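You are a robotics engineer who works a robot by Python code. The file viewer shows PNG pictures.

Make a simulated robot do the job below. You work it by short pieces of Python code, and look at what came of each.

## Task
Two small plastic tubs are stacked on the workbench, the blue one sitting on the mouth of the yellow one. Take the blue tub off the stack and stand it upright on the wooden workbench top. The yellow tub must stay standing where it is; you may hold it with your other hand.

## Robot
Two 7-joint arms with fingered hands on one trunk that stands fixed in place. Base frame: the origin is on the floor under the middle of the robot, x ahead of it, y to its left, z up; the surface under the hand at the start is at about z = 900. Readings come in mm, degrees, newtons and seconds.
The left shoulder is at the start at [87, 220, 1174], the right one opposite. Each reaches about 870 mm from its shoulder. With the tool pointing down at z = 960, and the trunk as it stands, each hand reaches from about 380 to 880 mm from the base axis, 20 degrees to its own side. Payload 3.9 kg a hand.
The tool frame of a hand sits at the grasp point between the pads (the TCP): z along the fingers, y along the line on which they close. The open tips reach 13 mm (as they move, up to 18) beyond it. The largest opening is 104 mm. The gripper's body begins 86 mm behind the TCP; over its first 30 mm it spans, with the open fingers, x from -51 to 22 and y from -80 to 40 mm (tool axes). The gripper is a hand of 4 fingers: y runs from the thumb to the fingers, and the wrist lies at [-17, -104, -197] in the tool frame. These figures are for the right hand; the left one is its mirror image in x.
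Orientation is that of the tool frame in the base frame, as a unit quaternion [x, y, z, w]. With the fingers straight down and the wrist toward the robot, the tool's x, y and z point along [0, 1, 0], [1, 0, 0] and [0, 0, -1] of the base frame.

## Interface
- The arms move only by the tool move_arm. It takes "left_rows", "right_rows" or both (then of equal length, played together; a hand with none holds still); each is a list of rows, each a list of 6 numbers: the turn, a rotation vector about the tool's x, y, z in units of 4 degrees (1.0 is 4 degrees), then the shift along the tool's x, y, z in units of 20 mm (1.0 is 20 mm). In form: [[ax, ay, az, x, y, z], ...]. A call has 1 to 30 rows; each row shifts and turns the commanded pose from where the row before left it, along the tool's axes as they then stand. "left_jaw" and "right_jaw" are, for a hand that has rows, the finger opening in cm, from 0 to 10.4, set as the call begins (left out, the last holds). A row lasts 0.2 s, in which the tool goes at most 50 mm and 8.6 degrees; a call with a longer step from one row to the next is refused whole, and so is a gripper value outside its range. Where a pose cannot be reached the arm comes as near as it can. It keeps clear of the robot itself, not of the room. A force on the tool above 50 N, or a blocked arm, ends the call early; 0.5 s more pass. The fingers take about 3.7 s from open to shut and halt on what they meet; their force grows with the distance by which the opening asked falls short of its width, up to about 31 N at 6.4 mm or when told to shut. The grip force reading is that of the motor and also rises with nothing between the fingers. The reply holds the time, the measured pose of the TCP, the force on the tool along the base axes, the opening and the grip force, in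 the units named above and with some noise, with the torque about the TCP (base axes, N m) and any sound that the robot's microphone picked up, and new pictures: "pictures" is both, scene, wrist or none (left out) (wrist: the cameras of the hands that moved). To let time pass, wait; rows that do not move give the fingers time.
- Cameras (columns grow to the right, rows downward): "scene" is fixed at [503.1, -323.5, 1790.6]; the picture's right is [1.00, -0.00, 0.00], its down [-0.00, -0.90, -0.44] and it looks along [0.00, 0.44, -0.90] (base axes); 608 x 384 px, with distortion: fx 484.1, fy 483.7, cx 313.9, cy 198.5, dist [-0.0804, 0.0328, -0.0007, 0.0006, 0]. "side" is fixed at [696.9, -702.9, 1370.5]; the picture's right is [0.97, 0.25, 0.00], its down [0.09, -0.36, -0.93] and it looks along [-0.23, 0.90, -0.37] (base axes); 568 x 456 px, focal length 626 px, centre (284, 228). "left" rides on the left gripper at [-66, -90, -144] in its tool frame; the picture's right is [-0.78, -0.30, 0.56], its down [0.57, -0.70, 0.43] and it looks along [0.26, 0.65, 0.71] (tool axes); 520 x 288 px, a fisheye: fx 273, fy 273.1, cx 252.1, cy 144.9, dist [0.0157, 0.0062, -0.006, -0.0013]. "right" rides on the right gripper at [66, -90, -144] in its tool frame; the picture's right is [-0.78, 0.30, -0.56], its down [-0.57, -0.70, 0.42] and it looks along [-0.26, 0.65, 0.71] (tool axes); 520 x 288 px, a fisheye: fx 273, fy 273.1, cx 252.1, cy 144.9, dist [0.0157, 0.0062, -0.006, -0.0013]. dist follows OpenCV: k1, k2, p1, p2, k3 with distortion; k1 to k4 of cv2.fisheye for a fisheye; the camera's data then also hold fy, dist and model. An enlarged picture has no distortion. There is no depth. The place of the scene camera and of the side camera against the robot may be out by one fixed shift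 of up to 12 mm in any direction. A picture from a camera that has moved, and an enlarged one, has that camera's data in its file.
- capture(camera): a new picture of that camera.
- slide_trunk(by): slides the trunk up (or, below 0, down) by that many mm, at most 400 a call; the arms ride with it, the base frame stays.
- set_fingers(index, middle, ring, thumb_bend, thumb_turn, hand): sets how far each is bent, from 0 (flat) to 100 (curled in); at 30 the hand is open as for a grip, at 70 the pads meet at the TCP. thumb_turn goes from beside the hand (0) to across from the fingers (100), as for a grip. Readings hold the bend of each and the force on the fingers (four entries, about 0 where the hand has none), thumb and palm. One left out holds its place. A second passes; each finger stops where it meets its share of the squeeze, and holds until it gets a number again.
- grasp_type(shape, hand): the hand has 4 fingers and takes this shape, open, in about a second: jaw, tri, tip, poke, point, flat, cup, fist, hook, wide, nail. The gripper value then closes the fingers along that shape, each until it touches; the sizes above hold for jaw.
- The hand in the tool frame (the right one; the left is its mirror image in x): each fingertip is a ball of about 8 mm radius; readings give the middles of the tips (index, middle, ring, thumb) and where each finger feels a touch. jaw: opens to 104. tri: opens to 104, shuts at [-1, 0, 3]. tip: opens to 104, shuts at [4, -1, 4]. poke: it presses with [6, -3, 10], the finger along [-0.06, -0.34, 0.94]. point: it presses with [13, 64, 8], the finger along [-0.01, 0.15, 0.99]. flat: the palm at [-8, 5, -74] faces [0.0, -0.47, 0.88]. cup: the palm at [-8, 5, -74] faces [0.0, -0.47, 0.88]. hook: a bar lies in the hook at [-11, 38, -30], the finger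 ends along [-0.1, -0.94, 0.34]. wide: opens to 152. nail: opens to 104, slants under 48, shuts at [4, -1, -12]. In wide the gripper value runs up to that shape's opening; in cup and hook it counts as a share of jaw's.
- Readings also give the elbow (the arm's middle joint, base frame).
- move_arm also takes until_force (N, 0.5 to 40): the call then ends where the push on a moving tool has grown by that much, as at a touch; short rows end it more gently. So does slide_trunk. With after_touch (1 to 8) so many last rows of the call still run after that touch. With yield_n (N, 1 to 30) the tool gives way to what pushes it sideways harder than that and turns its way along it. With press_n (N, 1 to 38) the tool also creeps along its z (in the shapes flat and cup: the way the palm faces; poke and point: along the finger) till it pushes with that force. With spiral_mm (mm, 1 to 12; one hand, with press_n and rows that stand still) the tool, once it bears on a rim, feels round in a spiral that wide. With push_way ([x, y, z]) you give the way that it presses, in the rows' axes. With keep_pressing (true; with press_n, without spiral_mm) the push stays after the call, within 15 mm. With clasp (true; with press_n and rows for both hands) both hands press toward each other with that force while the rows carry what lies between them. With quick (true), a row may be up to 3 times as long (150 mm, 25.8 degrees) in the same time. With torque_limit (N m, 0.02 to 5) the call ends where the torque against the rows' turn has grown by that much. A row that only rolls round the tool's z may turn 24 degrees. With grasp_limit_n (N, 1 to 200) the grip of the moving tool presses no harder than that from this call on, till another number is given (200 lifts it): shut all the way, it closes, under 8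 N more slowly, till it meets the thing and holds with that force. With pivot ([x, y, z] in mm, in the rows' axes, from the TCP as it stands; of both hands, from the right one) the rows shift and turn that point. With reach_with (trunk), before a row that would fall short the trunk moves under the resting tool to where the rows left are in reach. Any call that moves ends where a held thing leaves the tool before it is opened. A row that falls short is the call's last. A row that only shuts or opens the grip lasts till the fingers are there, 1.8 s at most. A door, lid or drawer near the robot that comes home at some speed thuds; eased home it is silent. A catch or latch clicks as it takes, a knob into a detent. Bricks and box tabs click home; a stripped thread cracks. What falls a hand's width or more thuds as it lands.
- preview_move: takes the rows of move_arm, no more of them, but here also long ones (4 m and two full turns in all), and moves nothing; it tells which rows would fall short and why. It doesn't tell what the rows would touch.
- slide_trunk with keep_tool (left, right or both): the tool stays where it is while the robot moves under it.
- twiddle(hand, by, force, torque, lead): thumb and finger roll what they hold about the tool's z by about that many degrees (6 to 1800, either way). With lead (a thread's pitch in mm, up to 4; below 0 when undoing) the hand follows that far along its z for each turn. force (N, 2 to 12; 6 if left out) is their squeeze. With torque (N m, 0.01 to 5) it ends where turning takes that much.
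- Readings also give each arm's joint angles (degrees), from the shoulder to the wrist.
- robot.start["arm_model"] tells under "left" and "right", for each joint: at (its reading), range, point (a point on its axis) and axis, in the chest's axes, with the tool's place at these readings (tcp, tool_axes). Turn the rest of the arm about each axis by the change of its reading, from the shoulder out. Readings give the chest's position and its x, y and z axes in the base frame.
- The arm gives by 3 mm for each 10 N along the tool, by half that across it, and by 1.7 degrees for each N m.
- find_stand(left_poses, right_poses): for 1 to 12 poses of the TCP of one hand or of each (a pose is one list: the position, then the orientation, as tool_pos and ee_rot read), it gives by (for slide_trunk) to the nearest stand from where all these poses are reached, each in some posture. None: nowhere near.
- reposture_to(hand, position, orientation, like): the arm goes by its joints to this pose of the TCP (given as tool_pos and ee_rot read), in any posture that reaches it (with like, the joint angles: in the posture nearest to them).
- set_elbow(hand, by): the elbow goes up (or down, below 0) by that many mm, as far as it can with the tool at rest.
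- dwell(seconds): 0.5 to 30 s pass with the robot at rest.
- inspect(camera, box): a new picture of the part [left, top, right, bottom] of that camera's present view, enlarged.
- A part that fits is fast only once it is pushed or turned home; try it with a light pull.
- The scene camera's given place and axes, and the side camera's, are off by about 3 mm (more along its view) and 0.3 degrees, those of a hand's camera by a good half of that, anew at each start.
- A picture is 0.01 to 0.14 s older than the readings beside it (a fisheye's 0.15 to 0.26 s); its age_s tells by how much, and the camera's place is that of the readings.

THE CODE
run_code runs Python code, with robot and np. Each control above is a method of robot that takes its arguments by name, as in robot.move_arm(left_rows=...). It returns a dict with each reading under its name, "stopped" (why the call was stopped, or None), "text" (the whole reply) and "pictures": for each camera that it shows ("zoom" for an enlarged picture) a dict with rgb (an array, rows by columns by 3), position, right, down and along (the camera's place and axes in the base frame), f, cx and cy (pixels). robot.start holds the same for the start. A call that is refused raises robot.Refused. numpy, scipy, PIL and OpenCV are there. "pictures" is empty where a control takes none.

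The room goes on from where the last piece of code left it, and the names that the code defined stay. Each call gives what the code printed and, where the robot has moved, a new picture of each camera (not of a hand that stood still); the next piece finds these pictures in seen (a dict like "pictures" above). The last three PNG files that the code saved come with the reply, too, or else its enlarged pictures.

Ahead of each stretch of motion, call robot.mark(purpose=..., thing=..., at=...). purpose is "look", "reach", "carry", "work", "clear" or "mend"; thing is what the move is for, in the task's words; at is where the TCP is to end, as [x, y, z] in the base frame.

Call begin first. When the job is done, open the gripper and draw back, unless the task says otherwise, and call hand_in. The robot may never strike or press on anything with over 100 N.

Request:
begin()

```text
The code runs in /workdir/runs/start0.
clock: 0.0
left_tool_pos: [573.9, 197.3, 1168.4]
left_ee_rot: [0.707, 0.707, 0.0, 0.0]
left_force: [-0.4, -0.4, 1.0]
left_moment: [0.01, 0.01, 0.0]
left_width: 103.7
left_grip_force: 0.1
left_shape: jaw
left_bend: [30.0, 30.0, 30.0, 30.0, 98.0]
left_finger forces: [0.0, 0.1, 0.1, 0.0, 0.0, 0.0]
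left_fingertips: [[-12.8, 59.5, 2.9], [11.1, 60.8, 3.6], [35.0, 60.3, -0.1], [0.1, -59.9, 0.8]]
left_joint angles: [55.6, 44.7, -14.3, 115.8, 49.5, -114.9, 44.9]
left_elbow: [318.8, 378.7, 1095.1]
right_tool_pos: [510.0, -310.4, 1228.3]
right_ee_rot: [0.708, 0.706, 0.0, 0.0]
right_force: [-1.1, -0.3, 0.1]
right_moment: [0.03, 0.0, -0.01]
right_width: 103.8
right_grip_force: 0.0
right_shape: jaw
right_bend: [30.0, 30.0, 30.0, 30.0, 98.0]
right_finger forces: [0.0, 0.0, 0.0, 0.0, 0.1, 0.0]
right_fingertips: [[11.8, 59.1, 3.2], [-9.8, 59.7, 3.6], [-35.2, 59.3, -0.1], [0.0, -60.0, 1.1]]
right_joint angles: [47.6, 78.6, -1.5, 119.6, 81.0, -103.9, 42.6]
right_elbow: [207.1, -487.1, 1180.1]
trunk travel left (down, up): [-619.0, 321.0]
chest position: [0.6, -0.2, 1166.1]
chest axes: [[1.0, -0.0004, -0.0002], [0.0004, 1.0, 0.0], [0.0002, 0.0, 1.0]]
at 0 s; pictures: scene, right, left, side
```

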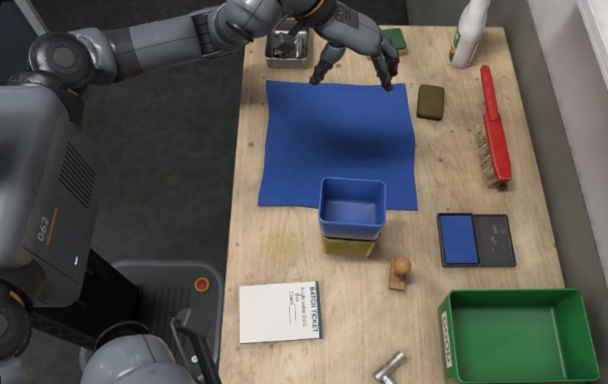

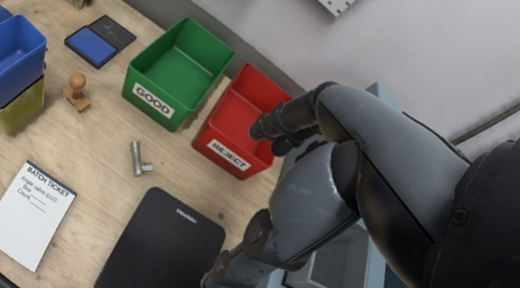

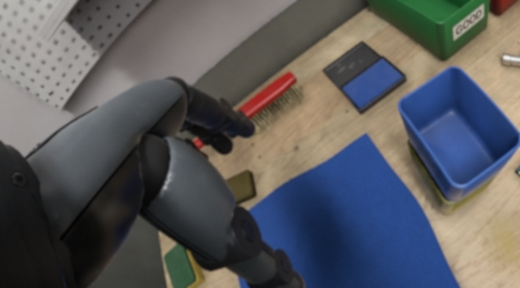

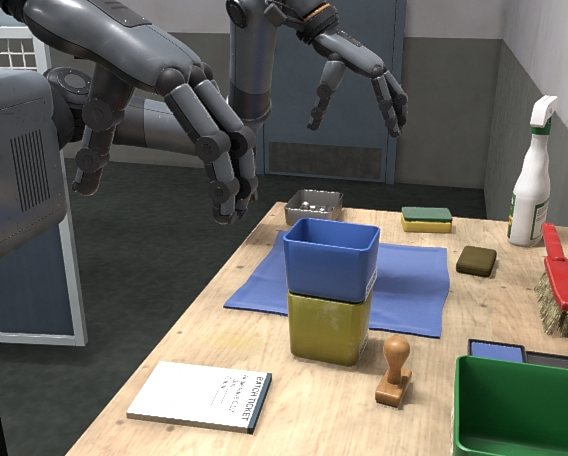

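```python
from PIL import Image
print(robot.start.keys())
for k,v in robot.start['pictures'].items(): print(k,{a:b for a,b in v.items() if a!='rgb'})
a=robot.inspect(camera='scene',box=[290,160,420,290])
b=robot.inspect(camera='side',box=[250,200,430,380])
c=robot.inspect(camera='left',box=[370,50,520,230])
for i,r in enumerate([a,b,c]):
    p=r['pictures']['zoom']; print({k:v for k,v in p.items() if k!='rgb'},p['rgb'].shape)
    Image.fromarray(p['rgb']).save(f'z{i}.png')
za,zb,zc=[r['pictures']['zoom'] for r in (a,b,c)]
print(robot.start['arm_model'])
```

```text
dict_keys(['stopped', 'text', 'clock', 'left_tool_pos', 'left_ee_rot', 'left_force', 'left_moment', 'left_width', 'left_grip_force', 'left_shape', 'left_bend', 'left_finger forces', 'left_fingertips', 'left_joint angles', 'left_elbow', 'right_tool_pos', 'right_ee_rot', 'right_force', 'right_moment', 'right_width', 'right_grip_force', 'right_shape', 'right_bend', 'right_finger forces', 'right_fingertips', 'right_joint angles', 'right_elbow', 'trunk travel left (down, up)', 'chest position', 'chest axes', 'pictures', 'arm_model'])
scene {'position': array([ 503.1, -323.5, 1790.6]), 'right': array([ 1.e+00, -1.e-04,  0.e+00]), 'down': array([-1.000e-04, -8.966e-01, -4.428e-01]), 'along': array([ 0.    ,  0.4428, -0.8966]), 'f': 484.1, 'cx': 313.9, 'cy': 198.5, 'fy': 483.7, 'dist': array([-0.0804,  0.0328, -0.0007,  0.0006,  0.    ]), 'model': 'radial', 'age_s': 0.068}
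right {'position': array([ 419.9, -245.7, 1371.1]), 'right': array([ 0.298 , -0.7763,  0.5555]), 'down': array([-0.7001, -0.5733, -0.4256]), 'along': array([ 0.6488, -0.2621, -0.7144]), 'f': 273.0, 'cx': 252.1, 'cy': 144.9, 'fy': 273.1, 'dist': array([ 0.0157,  0.0062, -0.006 , -0.0013]), 'model': 'fisheye', 'age_s': 0.238}
left {'position': array([ 483.6,  131.3, 1313.5]), 'right': array([-0.297 , -0.7756, -0.5569]), 'down': array([-0.7025,  0.5726, -0.4227]), 'along': array([ 0.6468,  0.2656, -0.715 ]), 'f': 273.0, 'cx': 252.1, 'cy': 144.9, 'fy': 273.1, 'dist': array([ 0.0157,  0.0062, -0.006 , -0.0013]), 'model': 'fisheye', 'age_s': 0.209}
side {'position': array([ 696.9, -702.9, 1370.5]), 'right': array([0.9679, 0.2514, 0.    ]), 'down': array([ 0.0923, -0.3553, -0.9302]), 'along': array([-0.2339,  0.9003, -0.3671]), 'f': 626.4, 'cx': 284.0, 'cy': 228.0, 'age_s': 0.074}
{'position': array([ 503.1, -323.5, 1790.6]), 'right': array([ 1.e+00, -1.e-04,  0.e+00]), 'down': array([-1.000e-04, -8.966e-01, -4.428e-01]), 'along': array([ 0.    ,  0.4428, -0.8966]), 'f': 1420.1, 'cx': 182.5, 'cy': 113.3, 'age_s': 0.068} (384, 608, 3)
{'position': array([ 696.9, -702.9, 1370.5]), 'right': array([0.9679, 0.2514, 0.    ]), 'down': array([ 0.0923, -0.3553, -0.9302]), 'along': array([-0.2339,  0.9003, -0.3671]), 'f': 1586.9, 'cx': 142.1, 'cy': 70.9, 'age_s': 0.074} (456, 568, 3)
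{'position': array([ 483.6,  131.3, 1313.5]), 'right': array([-0.297 , -0.7756, -0.5569]), 'down': array([-0.7025,  0.5726, -0.4227]), 'along': array([ 0.6468,  0.2656, -0.715 ]), 'f': 474.8, 'cx': -218.4, 'cy': 275.0, 'age_s': 0.209} (520, 520, 3)
{'left': {'at': [55.57, 44.7, -14.27, 115.76, 49.51, -114.93, 44.91], 'range': [[-66.0, 170.0], [-23.0, 147.0], [-147.0, 147.0], [2.0, 144.0], [-164.0, 164.0], [-115.0, 115.0], [-172.0, 172.0]], 'point': [[69.8, 153.6, 0.1], [86.7, 220.5, 8.6], [150.2, 271.6, -21.1], [317.4, 378.2, -71.4], [373.7, 318.7, 6.5], [468.7, 214.0, 200.2], [501.7, 214.0, 156.3]], 'axis': [[0.0001, -0.9554, -0.2955], [0.5652, -0.2437, 0.7881], [-0.7316, -0.5894, 0.3424], [0.23, -0.6863, -0.69], [-0.26, 0.6399, -0.7231], [-0.5639, -0.7085, -0.4243], [-0.6013, 0.0, 0.7991]], 'slides': [False, False, False, False, False, False, False], 'tcp': [573.0, 197.2, 3.6], 'tool_axes': [[-0.0004, 1.0, -0.0003], [1.0, 0.0004, -0.0007], [-0.0007, -0.0003, -1.0]]}, 'right': {'at': [47.62, 78.57, -1.47, 119.58, 80.95, -103.91, 42.6], 'range': [[-66.0, 170.0], [-23.0, 147.0], [-147.0, 147.0], [2.0, 144.0], [-164.0, 164.0], [-115.0, 115.0], [-172.0, 172.0]], 'point': [[69.8, -153.5, 0.1], [85.0, -221.0, 6.5], [115.6, -302.0, 2.2], [207.8, -484.4, 12.8], [273.6, -433.6, 89.5], [405.6, -326.6, 258.7], [438.7, -326.6, 214.8]], 'axis': [[-0.0001, -0.9553, 0.2956], [-0.674, -0.2183, -0.7058], [0.3538, -0.934, -0.0489], [-0.631, -0.277, 0.7246], [0.4258, 0.6571, 0.622], [0.5411, -0.7359, 0.407], [0.6016, 0.0005, -0.7988]], 'slides': [False, False, False, False, False, False, False], 'tcp': [509.9, -309.7, 62.1], 'tool_axes': [[-0.0005, 1.0, 0.0002], [1.0, 0.0005, -0.0003], [-0.0003, 0.0002, -1.0]]}}
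at 0 s; pictures: z0.png, z1.png, z2.png
```

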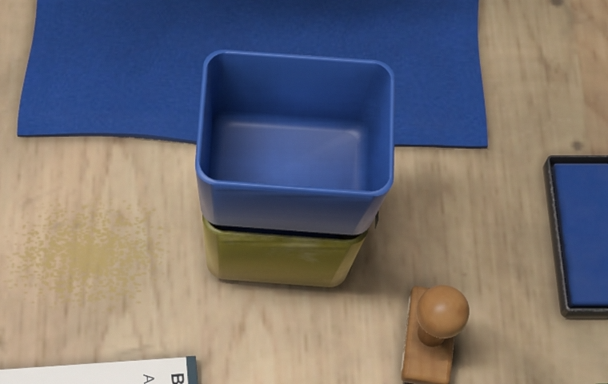

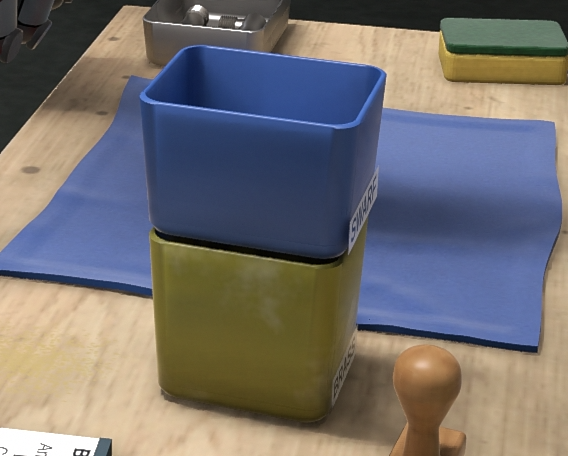

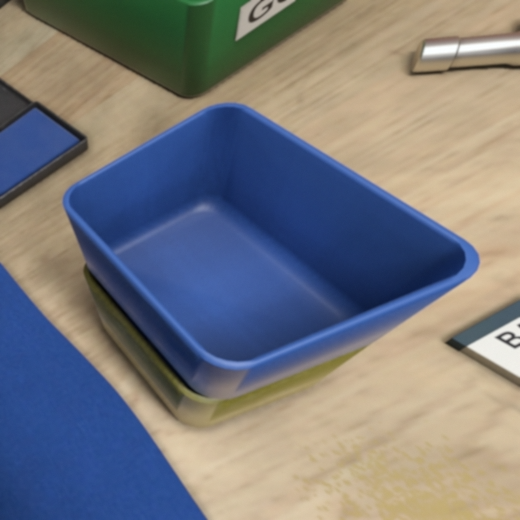

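```python
def ray(p,u,v):
    d=p['along']+p['right']*(u-p['cx'])/p['f']+p['down']*(v-p['cy'])/p.get('fy',p['f'])
    return np.array(p['position']),d/np.linalg.norm(d)
def atz(p,u,v,z):
    o,d=ray(p,u,v); return o+d*(z-o[2])/d[2]
def tri(*obs):
    A=np.zeros((3,3));b=np.zeros(3)
    for p,u,v in obs:
        o,d=ray(p,u,v);M=np.eye(3)-np.outer(d,d);A+=M;b+=M@o
    x=np.linalg.solve(A,b)
    return x.round(1),[round(float(np.linalg.norm(np.cross(x-ray(*ob)[0],ray(*ob)[1]))),1) for ob in obs]
print('near left',tri((za,201,177),(zb,144,97),(zc,476,262)))
print('near right',tri((za,387,192),(zb,348,128),(zc,230,104)))
print('far right',tri((za,389,66),(zb,383,70),(zc,66,198)))
print('far left',tri((za,208,54),(zb,190,46),(zc,226,367)))
print('base', tri((za,214,277),(zb,163,396)), tri((za,340,285),(zb,320,421)))
print('cloth', tri((za,487,148),(zb,538,351)))
a=robot.inspect(camera='scene',box=[305,170,400,265]); b=robot.inspect(camera='side',box=[275,260,385,370]);c=robot.inspect(camera='right',box=[0,0,110,150])
za2,zb2,zr=[r['pictures']['zoom'] for r in (a,b,c)]
for i,p in enumerate([za2,zb2,zr]): Image.fromarray(p['rgb']).resize((p['rgb'].shape[1]*2,p['rgb'].shape[0]*2),Image.LANCZOS).save(f'z{i}.png')
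```

```text
near left (array([ 516.9,   -8.3, 1073.8]), [3.7, 0.5, 3.2])
near right (array([ 618. ,  -17.1, 1072.7]), [2.7, 1.0, 2.2])
far right (array([ 624.5,   60.5, 1073.2]), [3.1, 1.8, 1.8])
far left (array([ 522.2,   68.1, 1073.8]), [4.4, 1.1, 3.7])
base (array([525.3,  -4.3, 901.1]), [1.5, 1.5]) (array([609. , -10.5, 903.5]), [2.4, 2.4])
cloth (array([715.6,  89.3, 902.1]), [2.5, 2.5])
at 0 s; pictures: z0.png, z1.png, z2.png
```

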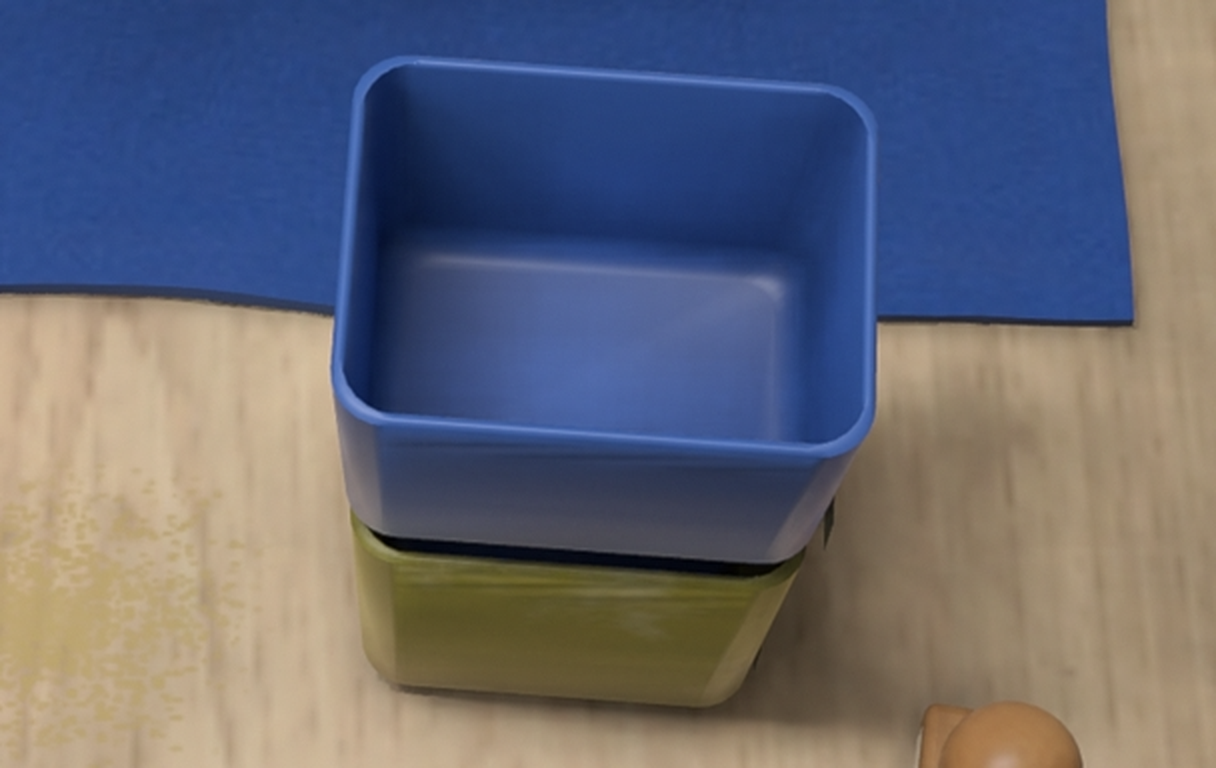

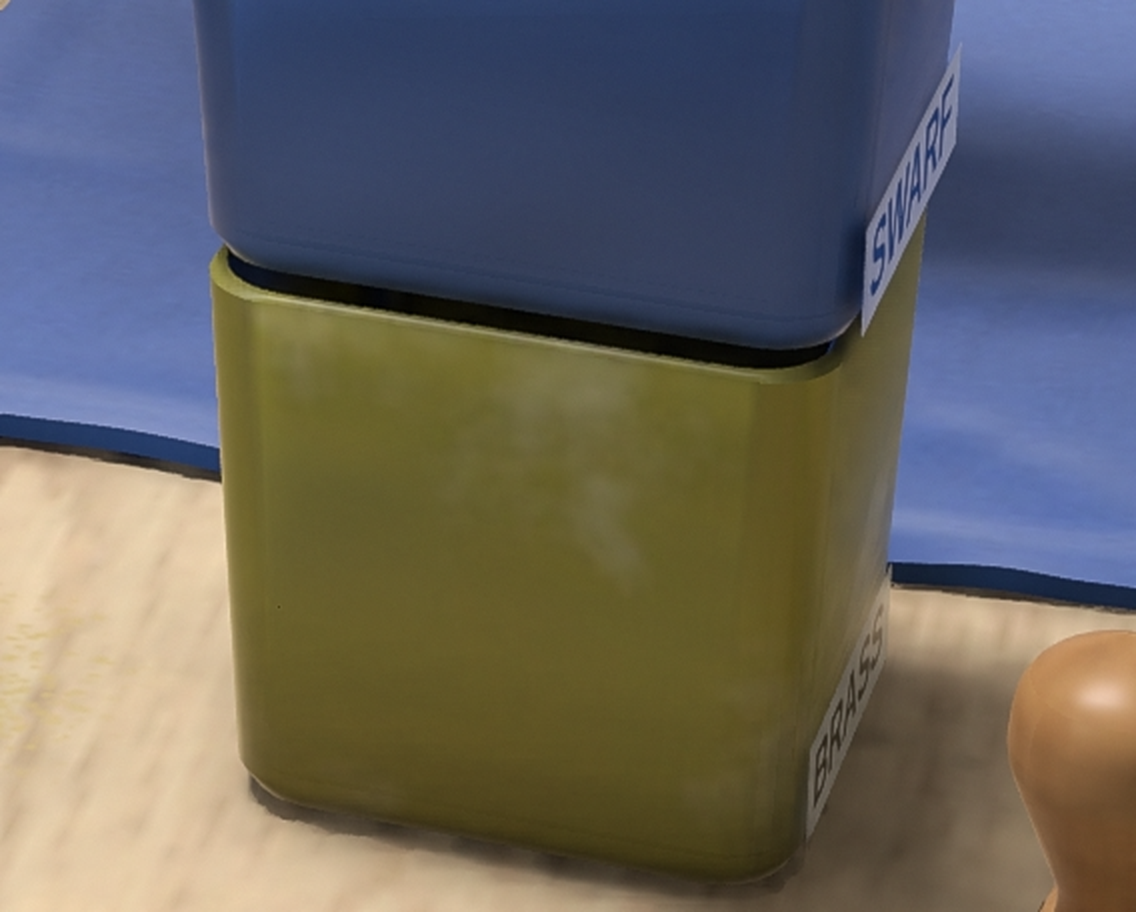

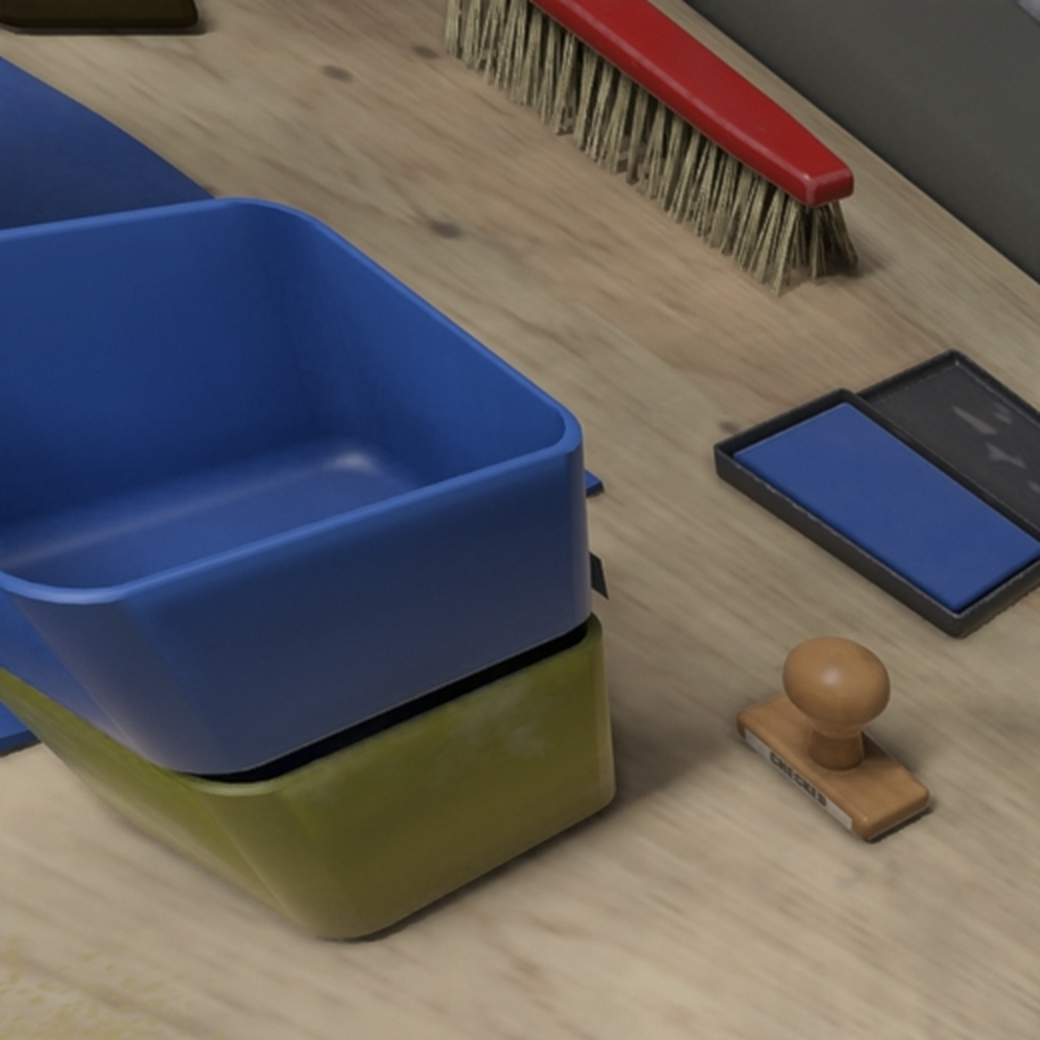

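```python
import cv2
from scipy.optimize import least_squares
from scipy.spatial.transform import Rotation as R, Slerp
def proj(p,X):
    X=np.atleast_2d(X)-p['position']; x=X@p['right'];y=X@p['down'];z=X@p['along']
    a=x/z;b=y/z
    if p.get('model')=='radial':
        k1,k2,p1,p2,k3=p['dist'];r2=a*a+b*b;s=1+k1*r2+k2*r2**2
        a,b=a*s+2*p1*a*b+p2*(r2+2*a*a),b*s+p1*(r2+2*b*b)+2*p2*a*b
    return np.c_[p['cx']+p['f']*a,p['cy']+p.get('fy',p['f'])*b]
# outer rim edge points
pts={'scene':(za2,np.array([(450,57),(600,68),(800,82),(877,160),(876,380),(780,457),(600,442),(420,427),(333,340),(350,130)])/2),
'left':(zc,np.array([(110,163),(180,120),(280,123),(440,221),(420,306),(300,352),(170,329),(90,235)])),
'right':(zr,np.array([(50,224),(180,205),(350,246),(520,374),(480,480),(200,576)])/2),
'side':(zb,np.array([(230,48),(340,61),(200,112),(300,125),(162,71),(374,97)]))}
def sd(P,c):
    cx,cy,th,L,W=c;r=11
    d=P[:,:2]-[cx,cy];q=np.abs(np.c_[d@[np.cos(th),np.sin(th)],d@[-np.sin(th),np.cos(th)]])-[L/2-r,W/2-r]
    return np.linalg.norm(np.maximum(q,0),axis=1)+np.minimum(q.max(1),0)-r
def res(x):
    out=[]
    for k,(p,uv) in pts.items():
        p=dict(p)
        if k in('scene','side'): p['position']=p['position']+x[6:9]
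        out+=list(sd(np.array([atz(p,u,v,x[5]) for u,v in uv]),x[:5]))
    return np.r_[out,x[6:9]/8]
s=least_squares(res,[570,26,-.08,110,85,1073,0,0,0]);print(s.x.round(2),np.degrees(s.x[2]),s.fun.round(1))
fit=s.x
sc=robot.capture(camera='scene')['pictures']['scene']
xs=np.arange(330,900,.6);ys=np.arange(250,-250,-.6)
G=np.array(np.meshgrid(xs,ys)).reshape(2,-1).T
uv=proj(sc,np.c_[G,np.full(len(G),900)]).reshape(len(ys),len(xs),2).astype(np.float32)
im=cv2.remap(sc['rgb'],uv[...,0],uv[...,1],cv2.INTER_CUBIC)
for x in range(350,900,50):
    u=int((x-330)/.6);cv2.line(im,(u,0),(u,2000),(255,0,0),1);cv2.putText(im,str(x),(u+2,12),0,.4,(255,255,0))
for y in range(-200,250,50):
    v=int((250-y)/.6);cv2.line(im,(0,v),(2000,v),(255,0,0),1);cv2.putText(im,str(y),(2,v-2),0,.4,(255,255,0))
Image.fromarray(im).save('z0.png')
Image.fromarray(robot.inspect(camera='side',box=[40,30,290,240])['pictures']['zoom']['rgb']).save('z1.png')
Image.fromarray(robot.inspect(camera='side',box=[280,20,430,150])['pictures']['zoom']['rgb']).save('z2.png')
```

```text
[ 5.74370e+02  2.34400e+01 -8.00000e-02  1.10740e+02  8.63100e+01
  1.06911e+03  5.84000e+00 -3.36000e+00 -2.75000e+00] -4.672506553447505 [-0.7 -0.8 -0.7 -2.1 -1.5  0.1 -0.2 -0.5  0.7  0.9  1.3  2.5  0.3  0.5
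  1.1  0.4  1.5 -0.2 -1.  -0.9 -1.4 -0.8 -1.3 -0.1  1.2  1.7  0.9  0.3
 -3.1  2.   0.7 -0.4 -0.3]
at 0 s; pictures: z0.png, z1.png, z2.png
```

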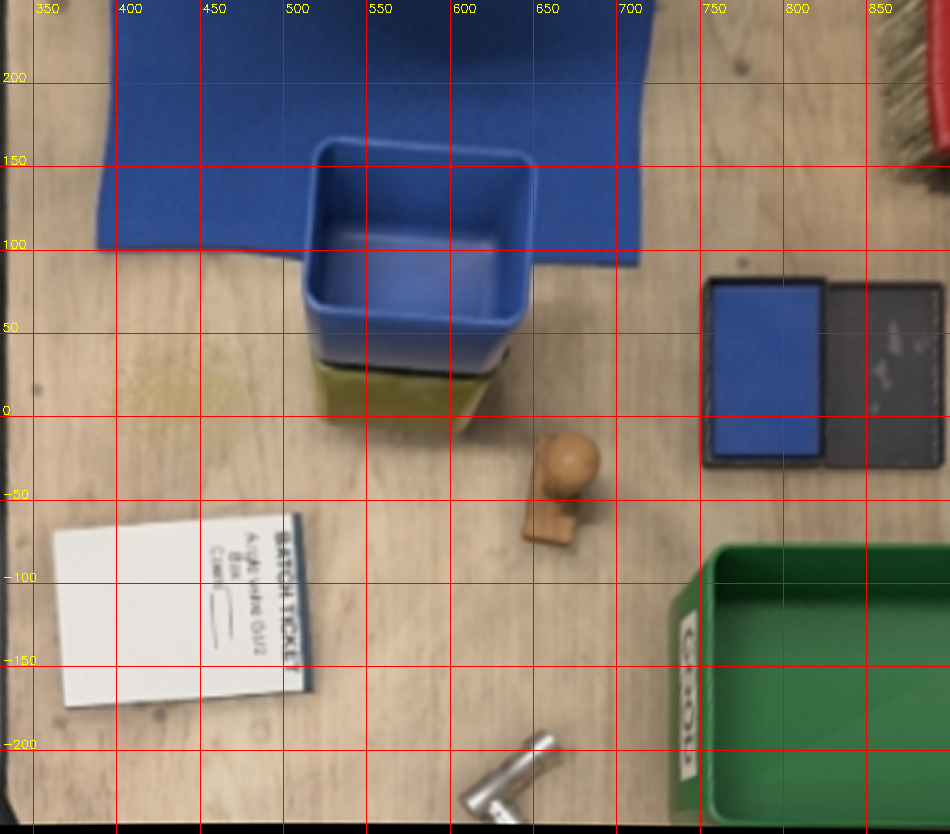

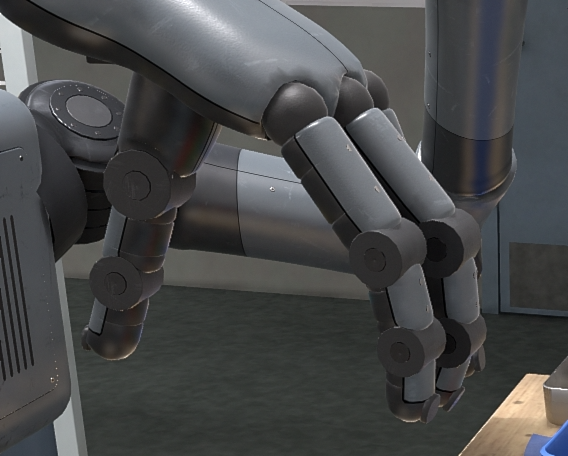

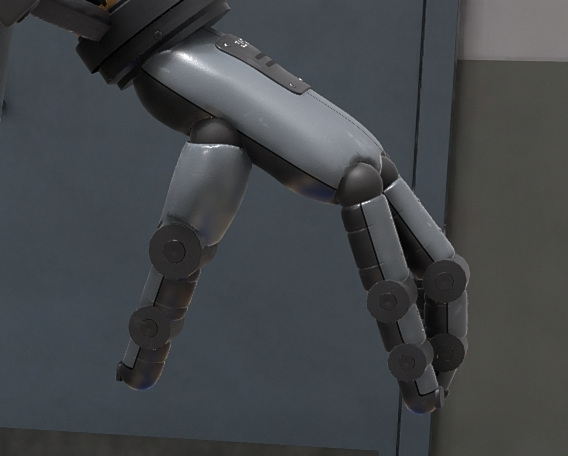

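```python
last=robot.start
def pose(r,h='right'): return np.array(r[h+'_tool_pos'],float),R.from_quat(r[h+'_ee_rot'])
def rows_from(p,Q,path):
    out=[]
    for p2,Q2 in path:
        out.append(list(np.degrees((Q.inv()*Q2).as_rotvec())/4)+list(Q.inv().apply(p2-p)/20)); p,Q=p2,Q2
    return [[float(x) for x in r] for r in out]
def ease(n): t=np.arange(1,n+1)/n; return t*t*(3-2*t)
def bez(P,t):
    P=[np.array(p,float) for p in P]
    while len(P)>1: P=[a+(b-a)*t for a,b in zip(P,P[1:])]
    return P[0]
def curve(P,Q0,Q1,n):
    sl=Slerp([0,1],R.concatenate([Q0,Q1])); return [(bez(P,t),sl(min(t,1))) for t in ease(n)]
def show(r,h='right'):
    print('stopped',r['stopped'],'clock',r['clock'])
    for k in r:
        if k.startswith(h) or 'sound' in k: print(' ',k,r[k])
Qd=R.from_matrix(np.array([[0,1,0],[1,0,0],[0,0,-1]]).T)
Qg=R.from_euler('z',85.3,degrees=True)*Qd
p0,Q0=pose(last)
pre=np.array([568,24.5,1105.])
path=curve([p0,[550,-40,1215],pre],Q0,Qg,16)
rows=rows_from(p0,Q0,path)
print(np.abs(rows).max(0))
full=rows_from(p0,Q0,path+[(np.array(p,float),Qg) for p in ([568,24,1055],[568,24,1090],[587,-134,1085],[587,-134,970],[587,-134,1080])])
print(robot.preview_move(right_rows=full)['text'])
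```

```text
[0.         0.         1.99258515 1.63629675 1.18799534 0.70524336]
every row is in reach
right fingertips at the last pose, as now bent (base frame): [[579.0, -73.0, 1077.0], [602.0, -74.0, 1076.0], [626.0, -77.0, 1080.0], [582.0, -193.0, 1079.0]]
at 0 s; pictures: scene, side
```

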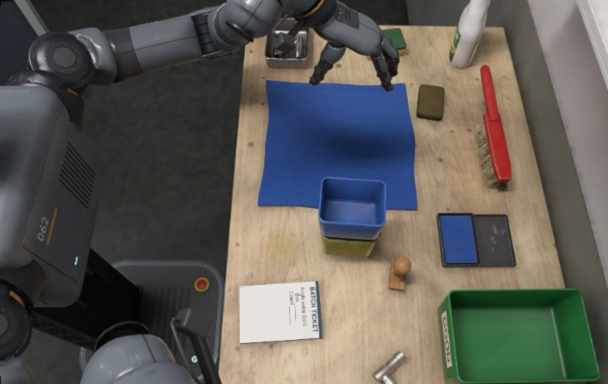

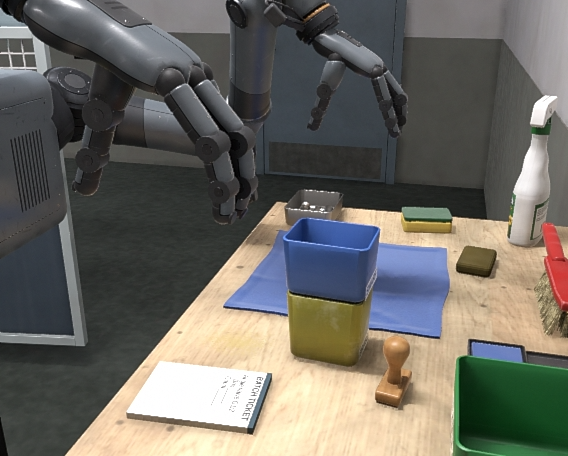

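```python
robot.mark(purpose='reach',thing='blue tub',at=[568,24,1057])
path=curve([p0,[560,5,1215],pre],Q0,Qg,16)
last=robot.move_arm(right_rows=rows_from(p0,Q0,path),right_jaw=10.4)
show(last)
cmd=path[-1]
```

```text
stopped None clock 3.5
  right_tool_pos [567.3, 26.6, 1105.5]
  right_ee_rot [0.042, 0.999, 0.0, 0.0]
  right_force [0.4, 0.5, 0.7]
  right_moment [0.02, 0.02, -0.02]
  right_width 103.8
  right_grip_force 0.0
  right_shape jaw
  right_bend [30.0, 30.0, 30.0, 30.0, 98.0]
  right_finger forces [0.0, 0.0, 0.1, 0.1, 0.1, 0.1]
  right_fingertips [[11.8, 59.1, 3.2], [-9.8, 59.7, 3.6], [-35.6, 59.9, 0.0], [0.0, -60.0, 1.1]]
  right_joint angles [71.1, 34.8, -34.8, 93.4, 91.1, -87.7, -18.2]
  right_elbow [363.1, -307.5, 1134.5]
  right joints allow a turn about the tool's z of [120.0, -70.0]
at 4 s; pictures: scene, right, side
```

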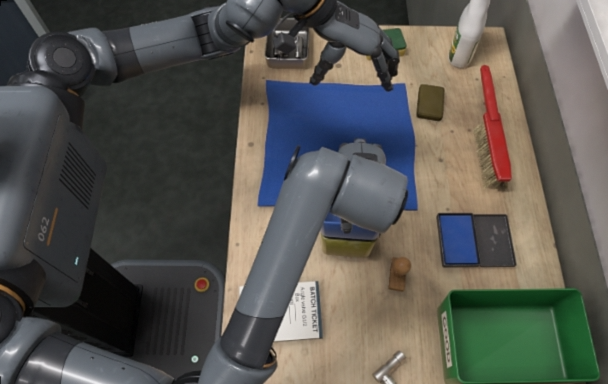

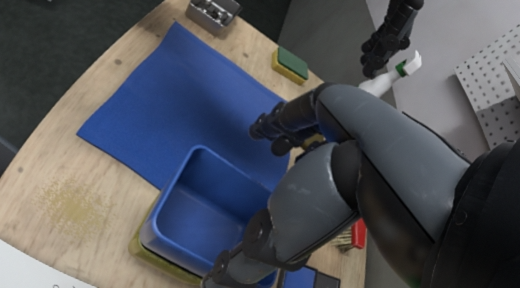

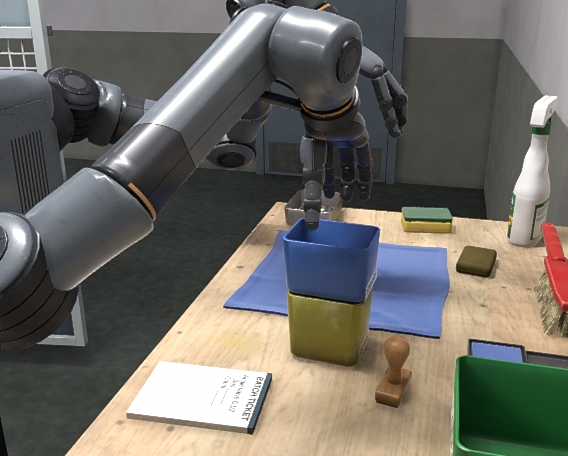

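```python
def rim(c,z):
    cx,cy,th,L,W=c;r=11;P=[]
    for i,(sx,sy) in enumerate([(1,1),(-1,1),(-1,-1),(1,-1)]):
        for a in np.linspace(i*np.pi/2,(i+1)*np.pi/2,6): P.append([sx*(L/2-r)+r*np.cos(a),sy*(W/2-r)+r*np.sin(a),0])
    return R.from_euler('z',th).apply(P)+[cx,cy,z]
def over(p,curves,name,k=2):
    im=cv2.resize(p['rgb'],None,fx=k,fy=k,interpolation=cv2.INTER_CUBIC)
    for C in curves: cv2.polylines(im,[(proj(p,C)*k).round().astype(np.int32)],True,(255,60,0),1)
    Image.fromarray(im).save(name)
r=robot.inspect(camera='right',box=[120,130,290,288]);zr2=r['pictures']['zoom'];print(r.get('right_tool_pos'),zr2['position'])
over(zr2,[rim(fit[:5],fit[5])],'z0.png')
zl2=robot.inspect(camera='left',box=[370,30,520,210])['pictures']['zoom']
over(zl2,[rim(fit[:5],fit[5])],'z1.png')
```

```text
None [ 494.1  -58.6 1247.8]
at 4 s; pictures: z0.png, z1.png
```

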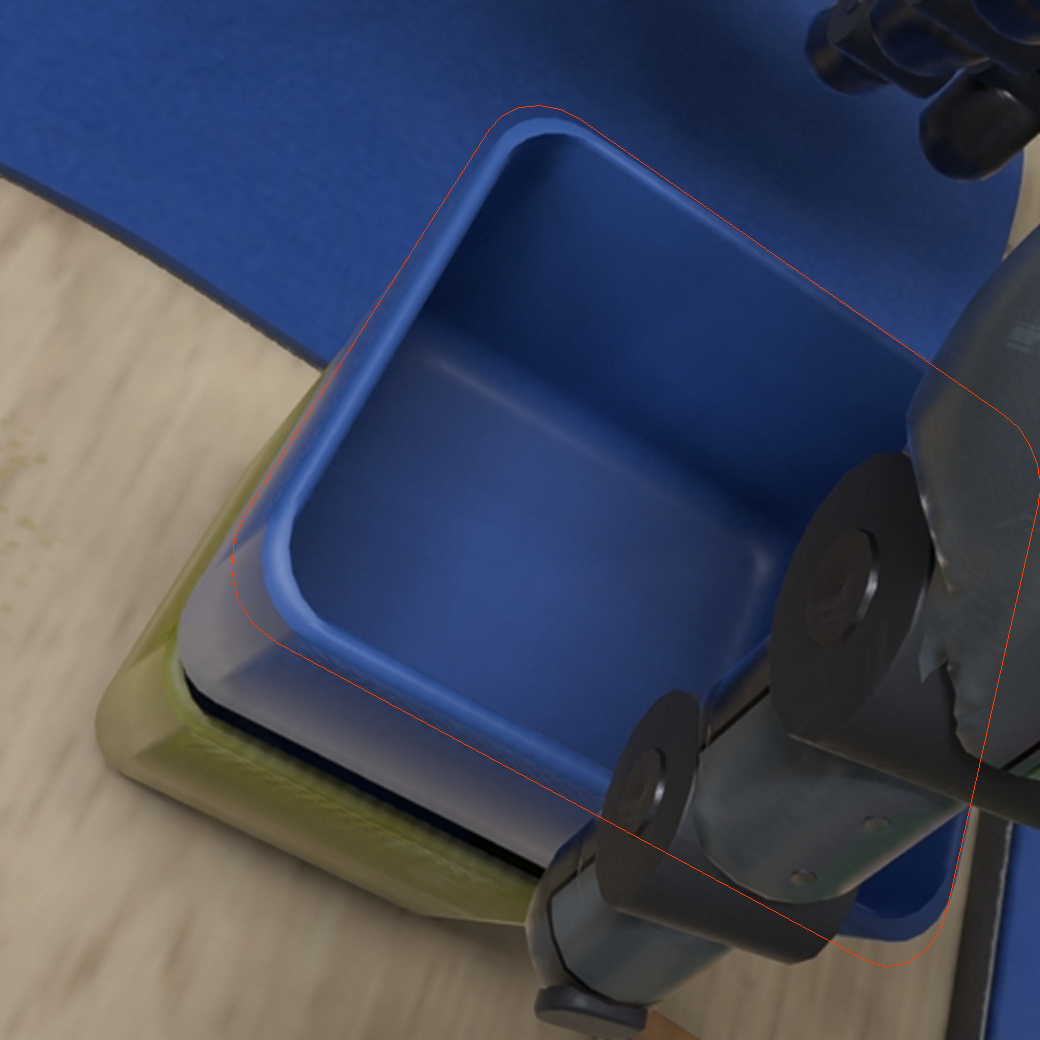

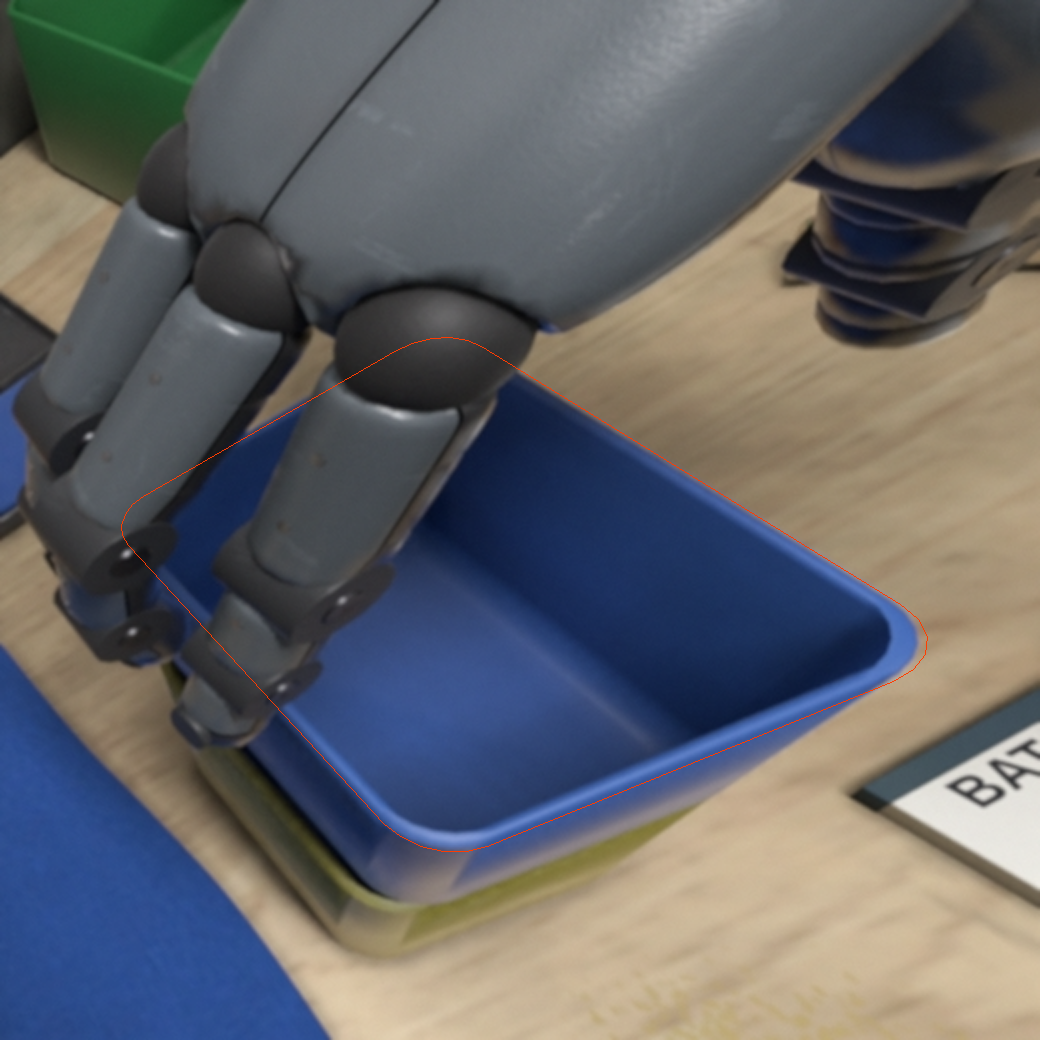

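```python
g=np.array([570,25.3,1054.])
robot.mark(purpose='reach',thing='blue tub',at=g.tolist())
p,Q=pose(last)
last=robot.move_arm(right_rows=rows_from(p,Q,curve([p,g],Q,Qg,6)),until_force=5)
show(last)
if last['stopped'] is None:
    last=robot.move_arm(right_rows=[[0]*6]*2,right_jaw=7.0,grasp_limit_n=10)
    show(last)
Image.fromarray(robot.inspect(camera='side',box=[240,170,440,380])['pictures']['zoom']['rgb']).save('z0.png')
Image.fromarray(robot.inspect(camera='right',box=[130,70,350,288])['pictures']['zoom']['rgb']).save('z1.png')
```

```text
stopped None clock 6.1
  right_tool_pos [569.4, 24.5, 1054.3]
  right_ee_rot [0.038, 0.999, 0.0, -0.001]
  right_force [0.3, 0.3, 0.7]
  right_moment [0.04, 0.0, -0.02]
  right_width 103.9
  right_grip_force 0.1
  right_shape jaw
  right_bend [30.0, 30.0, 30.0, 30.0, 98.0]
  right_finger forces [0.8, 0.1, 0.0, 0.0, 0.1, 0.0]
  right_fingertips [[11.8, 59.1, 3.2], [-9.8, 59.7, 3.6], [-35.6, 59.9, 0.0], [0.0, -60.0, 1.1]]
  right_touch [[12.5, 43.2, -16.6], None, None, None]
  right_joint angles [65.8, 34.7, -37.1, 95.1, 88.1, -84.2, -20.8]
  right_elbow [354.8, -316.1, 1107.9]
  right joints allow a turn about the tool's z of [170.0, -80.0]
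stopped None clock 7.4
  right_tool_pos [569.5, 24.7, 1054.7]
  right_ee_rot [0.038, 0.999, 0.001, -0.001]
  right_force [0.6, 0.3, 1.8]
  right_mean force [0.03, 0.2, 0.67]
  right_moment [0.07, -0.01, 0.01]
  right_width 86.6
  right_grip_force 10.3
  right_shape jaw
  right_bend [31.0, 38.0, 38.0, 39.0, 99.0]
  right_finger forces [10.2, 0.5, 0.5, 0.0, 10.2, 0.1]
  right_fingertips [[11.9, 56.8, 3.3], [-11.0, 48.8, 4.1], [-34.3, 49.3, -0.3], [0.1, -50.0, 2.7]]
  right_touch [[12.1, 42.9, -15.6], [-11.4, 41.9, 3.4], [-34.0, 42.2, -0.1], [1.5, -41.8, -16.7]]
  right_joint angles [65.8, 34.7, -37.0, 95.1, 88.2, -84.1, -20.8]
  right_elbow [354.8, -316.1, 1107.9]
  right joints allow a turn about the tool's z of [170.0, -80.0]
at 7 s; pictures: scene, right, side, z0.png, z1.png
```

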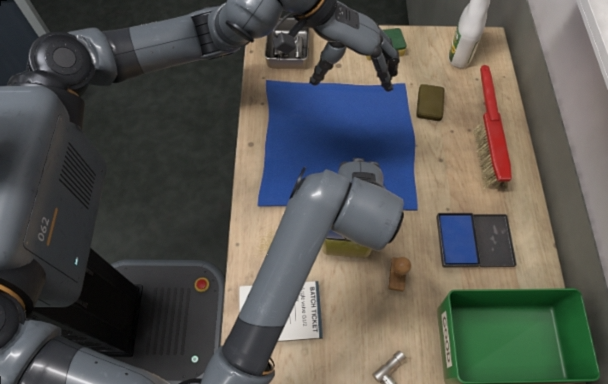

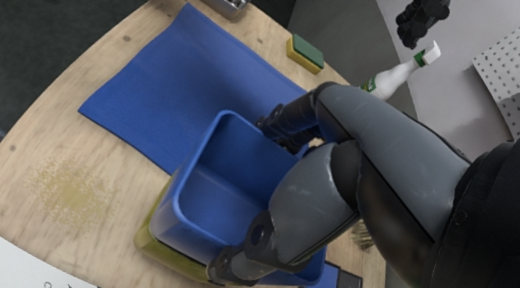

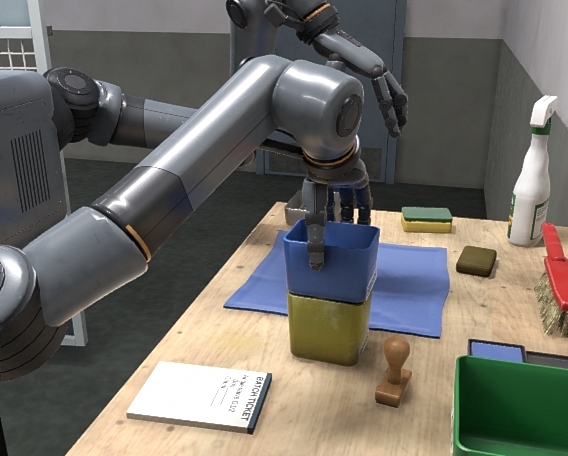

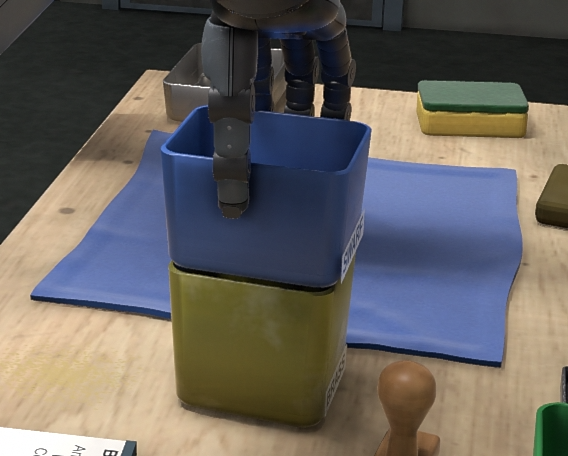

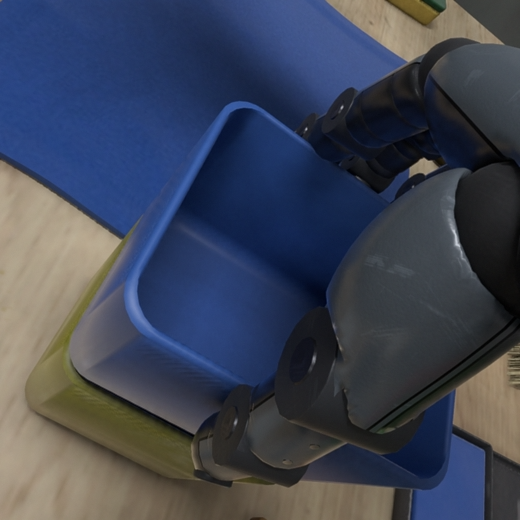

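```python
robot.mark(purpose='carry',thing='blue tub',at=[569.5,24.7,1066])
p,Q=pose(last);pg,Qh=p.copy(),Q
last=robot.move_arm(right_rows=rows_from(p,Q,curve([p,p+[0,0,11]],Q,Q,4)))
show(last)
zs=robot.inspect(camera='side',box=[250,200,430,380])['pictures']['zoom']
over(zs,[],'z0.png')
```

```text
stopped None clock 8.5
  right_tool_pos [570.3, 24.3, 1063.7]
  right_ee_rot [0.038, 0.999, 0.0, -0.001]
  right_force [0.2, -0.1, -0.5]
  right_moment [0.01, 0.02, -0.01]
  right_width 86.5
  right_grip_force 10.0
  right_shape jaw
  right_bend [32.0, 39.0, 39.0, 39.0, 99.0]
  right_finger forces [9.4, 0.5, 0.6, 0.1, 10.5, 0.0]
  right_fingertips [[11.9, 55.1, 4.2], [-11.0, 48.8, 4.1], [-34.3, 49.3, -0.3], [0.1, -50.0, 2.7]]
  right_touch [[11.6, 41.9, -16.4], [-11.0, 41.3, 4.1], [-34.0, 42.1, -0.5], [1.0, -43.3, -17.4]]
  right_joint angles [66.9, 34.6, -36.5, 94.6, 88.7, -85.1, -20.4]
  right_elbow [357.0, -313.6, 1115.0]
  right joints allow a turn about the tool's z of [170.0, -70.0]
at 9 s; pictures: scene, right, side, z0.png
```

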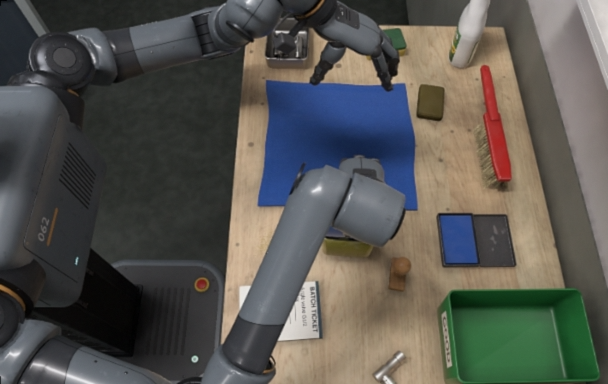

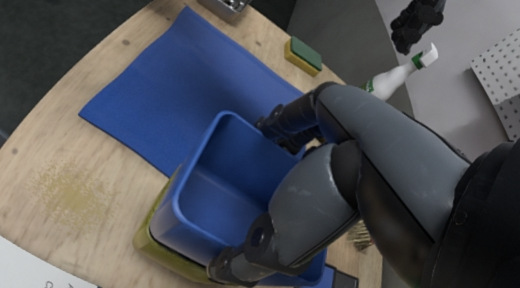

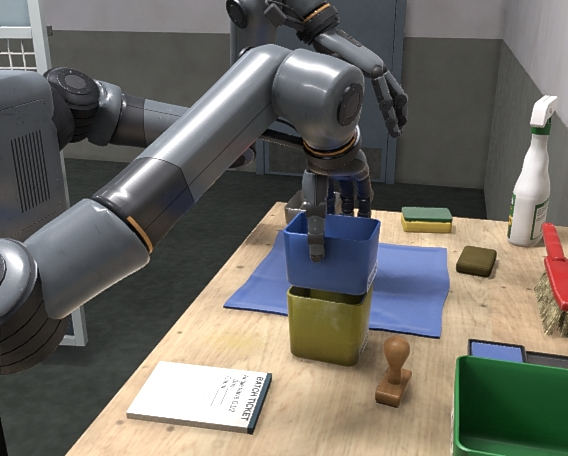

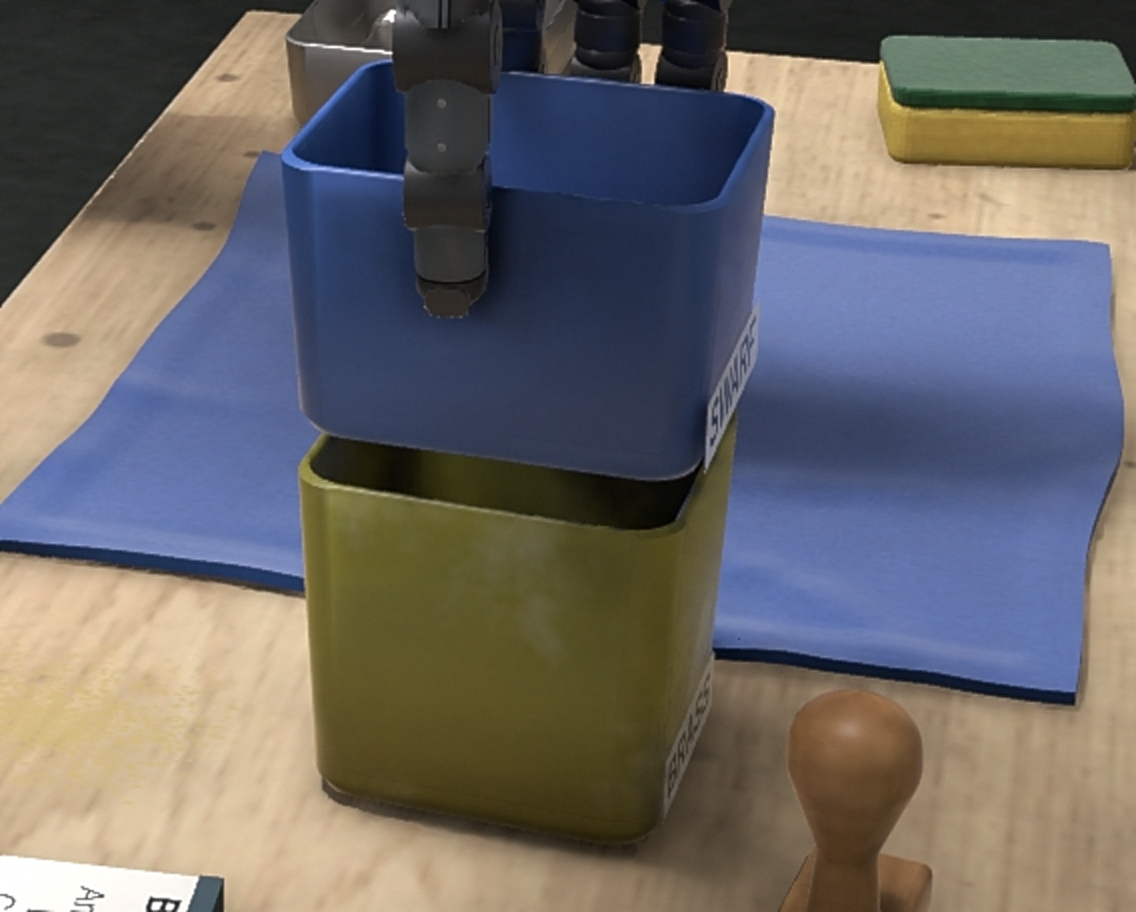

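```python
print('yellow rim',tri((za2,770/2,577/2),(zb2,770/2,378/2)),tri((za2,400/2,553/2),(zb2,262/2,298/2)))
print('stamp knob',tri((za,442,312),(zb,427,378)))
p,Q=pose(last)
e=np.array([586,-134,990.])
robot.mark(purpose='carry',thing='blue tub',at=[586,-134,966])
path=curve([p,p+[0,-5,45],[578,-125,1105],[586,-137,1080],e],Q,Qh,15)
print(np.array([a for a,b in path]).round())
last=robot.move_arm(right_rows=rows_from(p,Q,path))
show(last)
zs=robot.inspect(camera='side',box=[210,250,430,456])['pictures']['zoom']
over(zs,[],'z0.png')
```

```text
yellow rim (array([607.5, -14.7, 994.9]), [1.0, 1.0]) (array([527.2,  -8.8, 994.7]), [1.4, 1.4])
stamp knob (array([663.3, -48.3, 961.2]), [2.1, 2.1])
[[ 5.700e+02  2.400e+01  1.066e+03]
 [ 5.700e+02  2.100e+01  1.072e+03]
 [ 5.710e+02  1.400e+01  1.079e+03]
 [ 5.720e+02  1.000e+00  1.087e+03]
 [ 5.730e+02 -2.000e+01  1.092e+03]
 [ 5.750e+02 -4.500e+01  1.095e+03]
 [ 5.770e+02 -7.100e+01  1.093e+03]
 [ 5.790e+02 -9.400e+01  1.086e+03]
 [ 5.810e+02 -1.130e+02  1.075e+03]
 [ 5.830e+02 -1.250e+02  1.060e+03]
 [ 5.850e+02 -1.310e+02  1.042e+03]
 [ 5.860e+02 -1.340e+02  1.023e+03]
 [ 5.860e+02 -1.340e+02  1.007e+03]
 [ 5.860e+02 -1.340e+02  9.950e+02]
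 [ 5.860e+02 -1.340e+02  9.900e+02]]
stopped None clock 11.9
  right_tool_pos [585.4, -135.1, 990.6]
  right_ee_rot [0.038, 0.999, 0.0, -0.001]
  right_force [0.0, -1.2, -0.4]
  right_moment [0.03, 0.01, -0.05]
  right_width 88.1
  right_grip_force 10.0
  right_shape jaw
  right_bend [31.0, 39.0, 39.0, 38.0, 98.0]
  right_finger forces [10.0, 0.4, 0.2, 0.1, 10.8, 0.0]
  right_fingertips [[12.1, 57.0, 2.5], [-11.0, 48.5, 4.1], [-34.3, 49.3, -0.3], [0.1, -50.3, 3.5]]
  right_touch [[11.9, 41.8, -14.8], [-10.3, 40.7, 4.4], None, [1.1, -43.0, -16.9]]
  right_joint angles [50.0, 48.6, -28.0, 96.7, 93.7, -86.5, -38.7]
  right_elbow [298.0, -397.1, 1077.1]
  right joints allow a turn about the tool's z of [230.0, -140.0]
at 12 s; pictures: scene, right, side, z0.png
```

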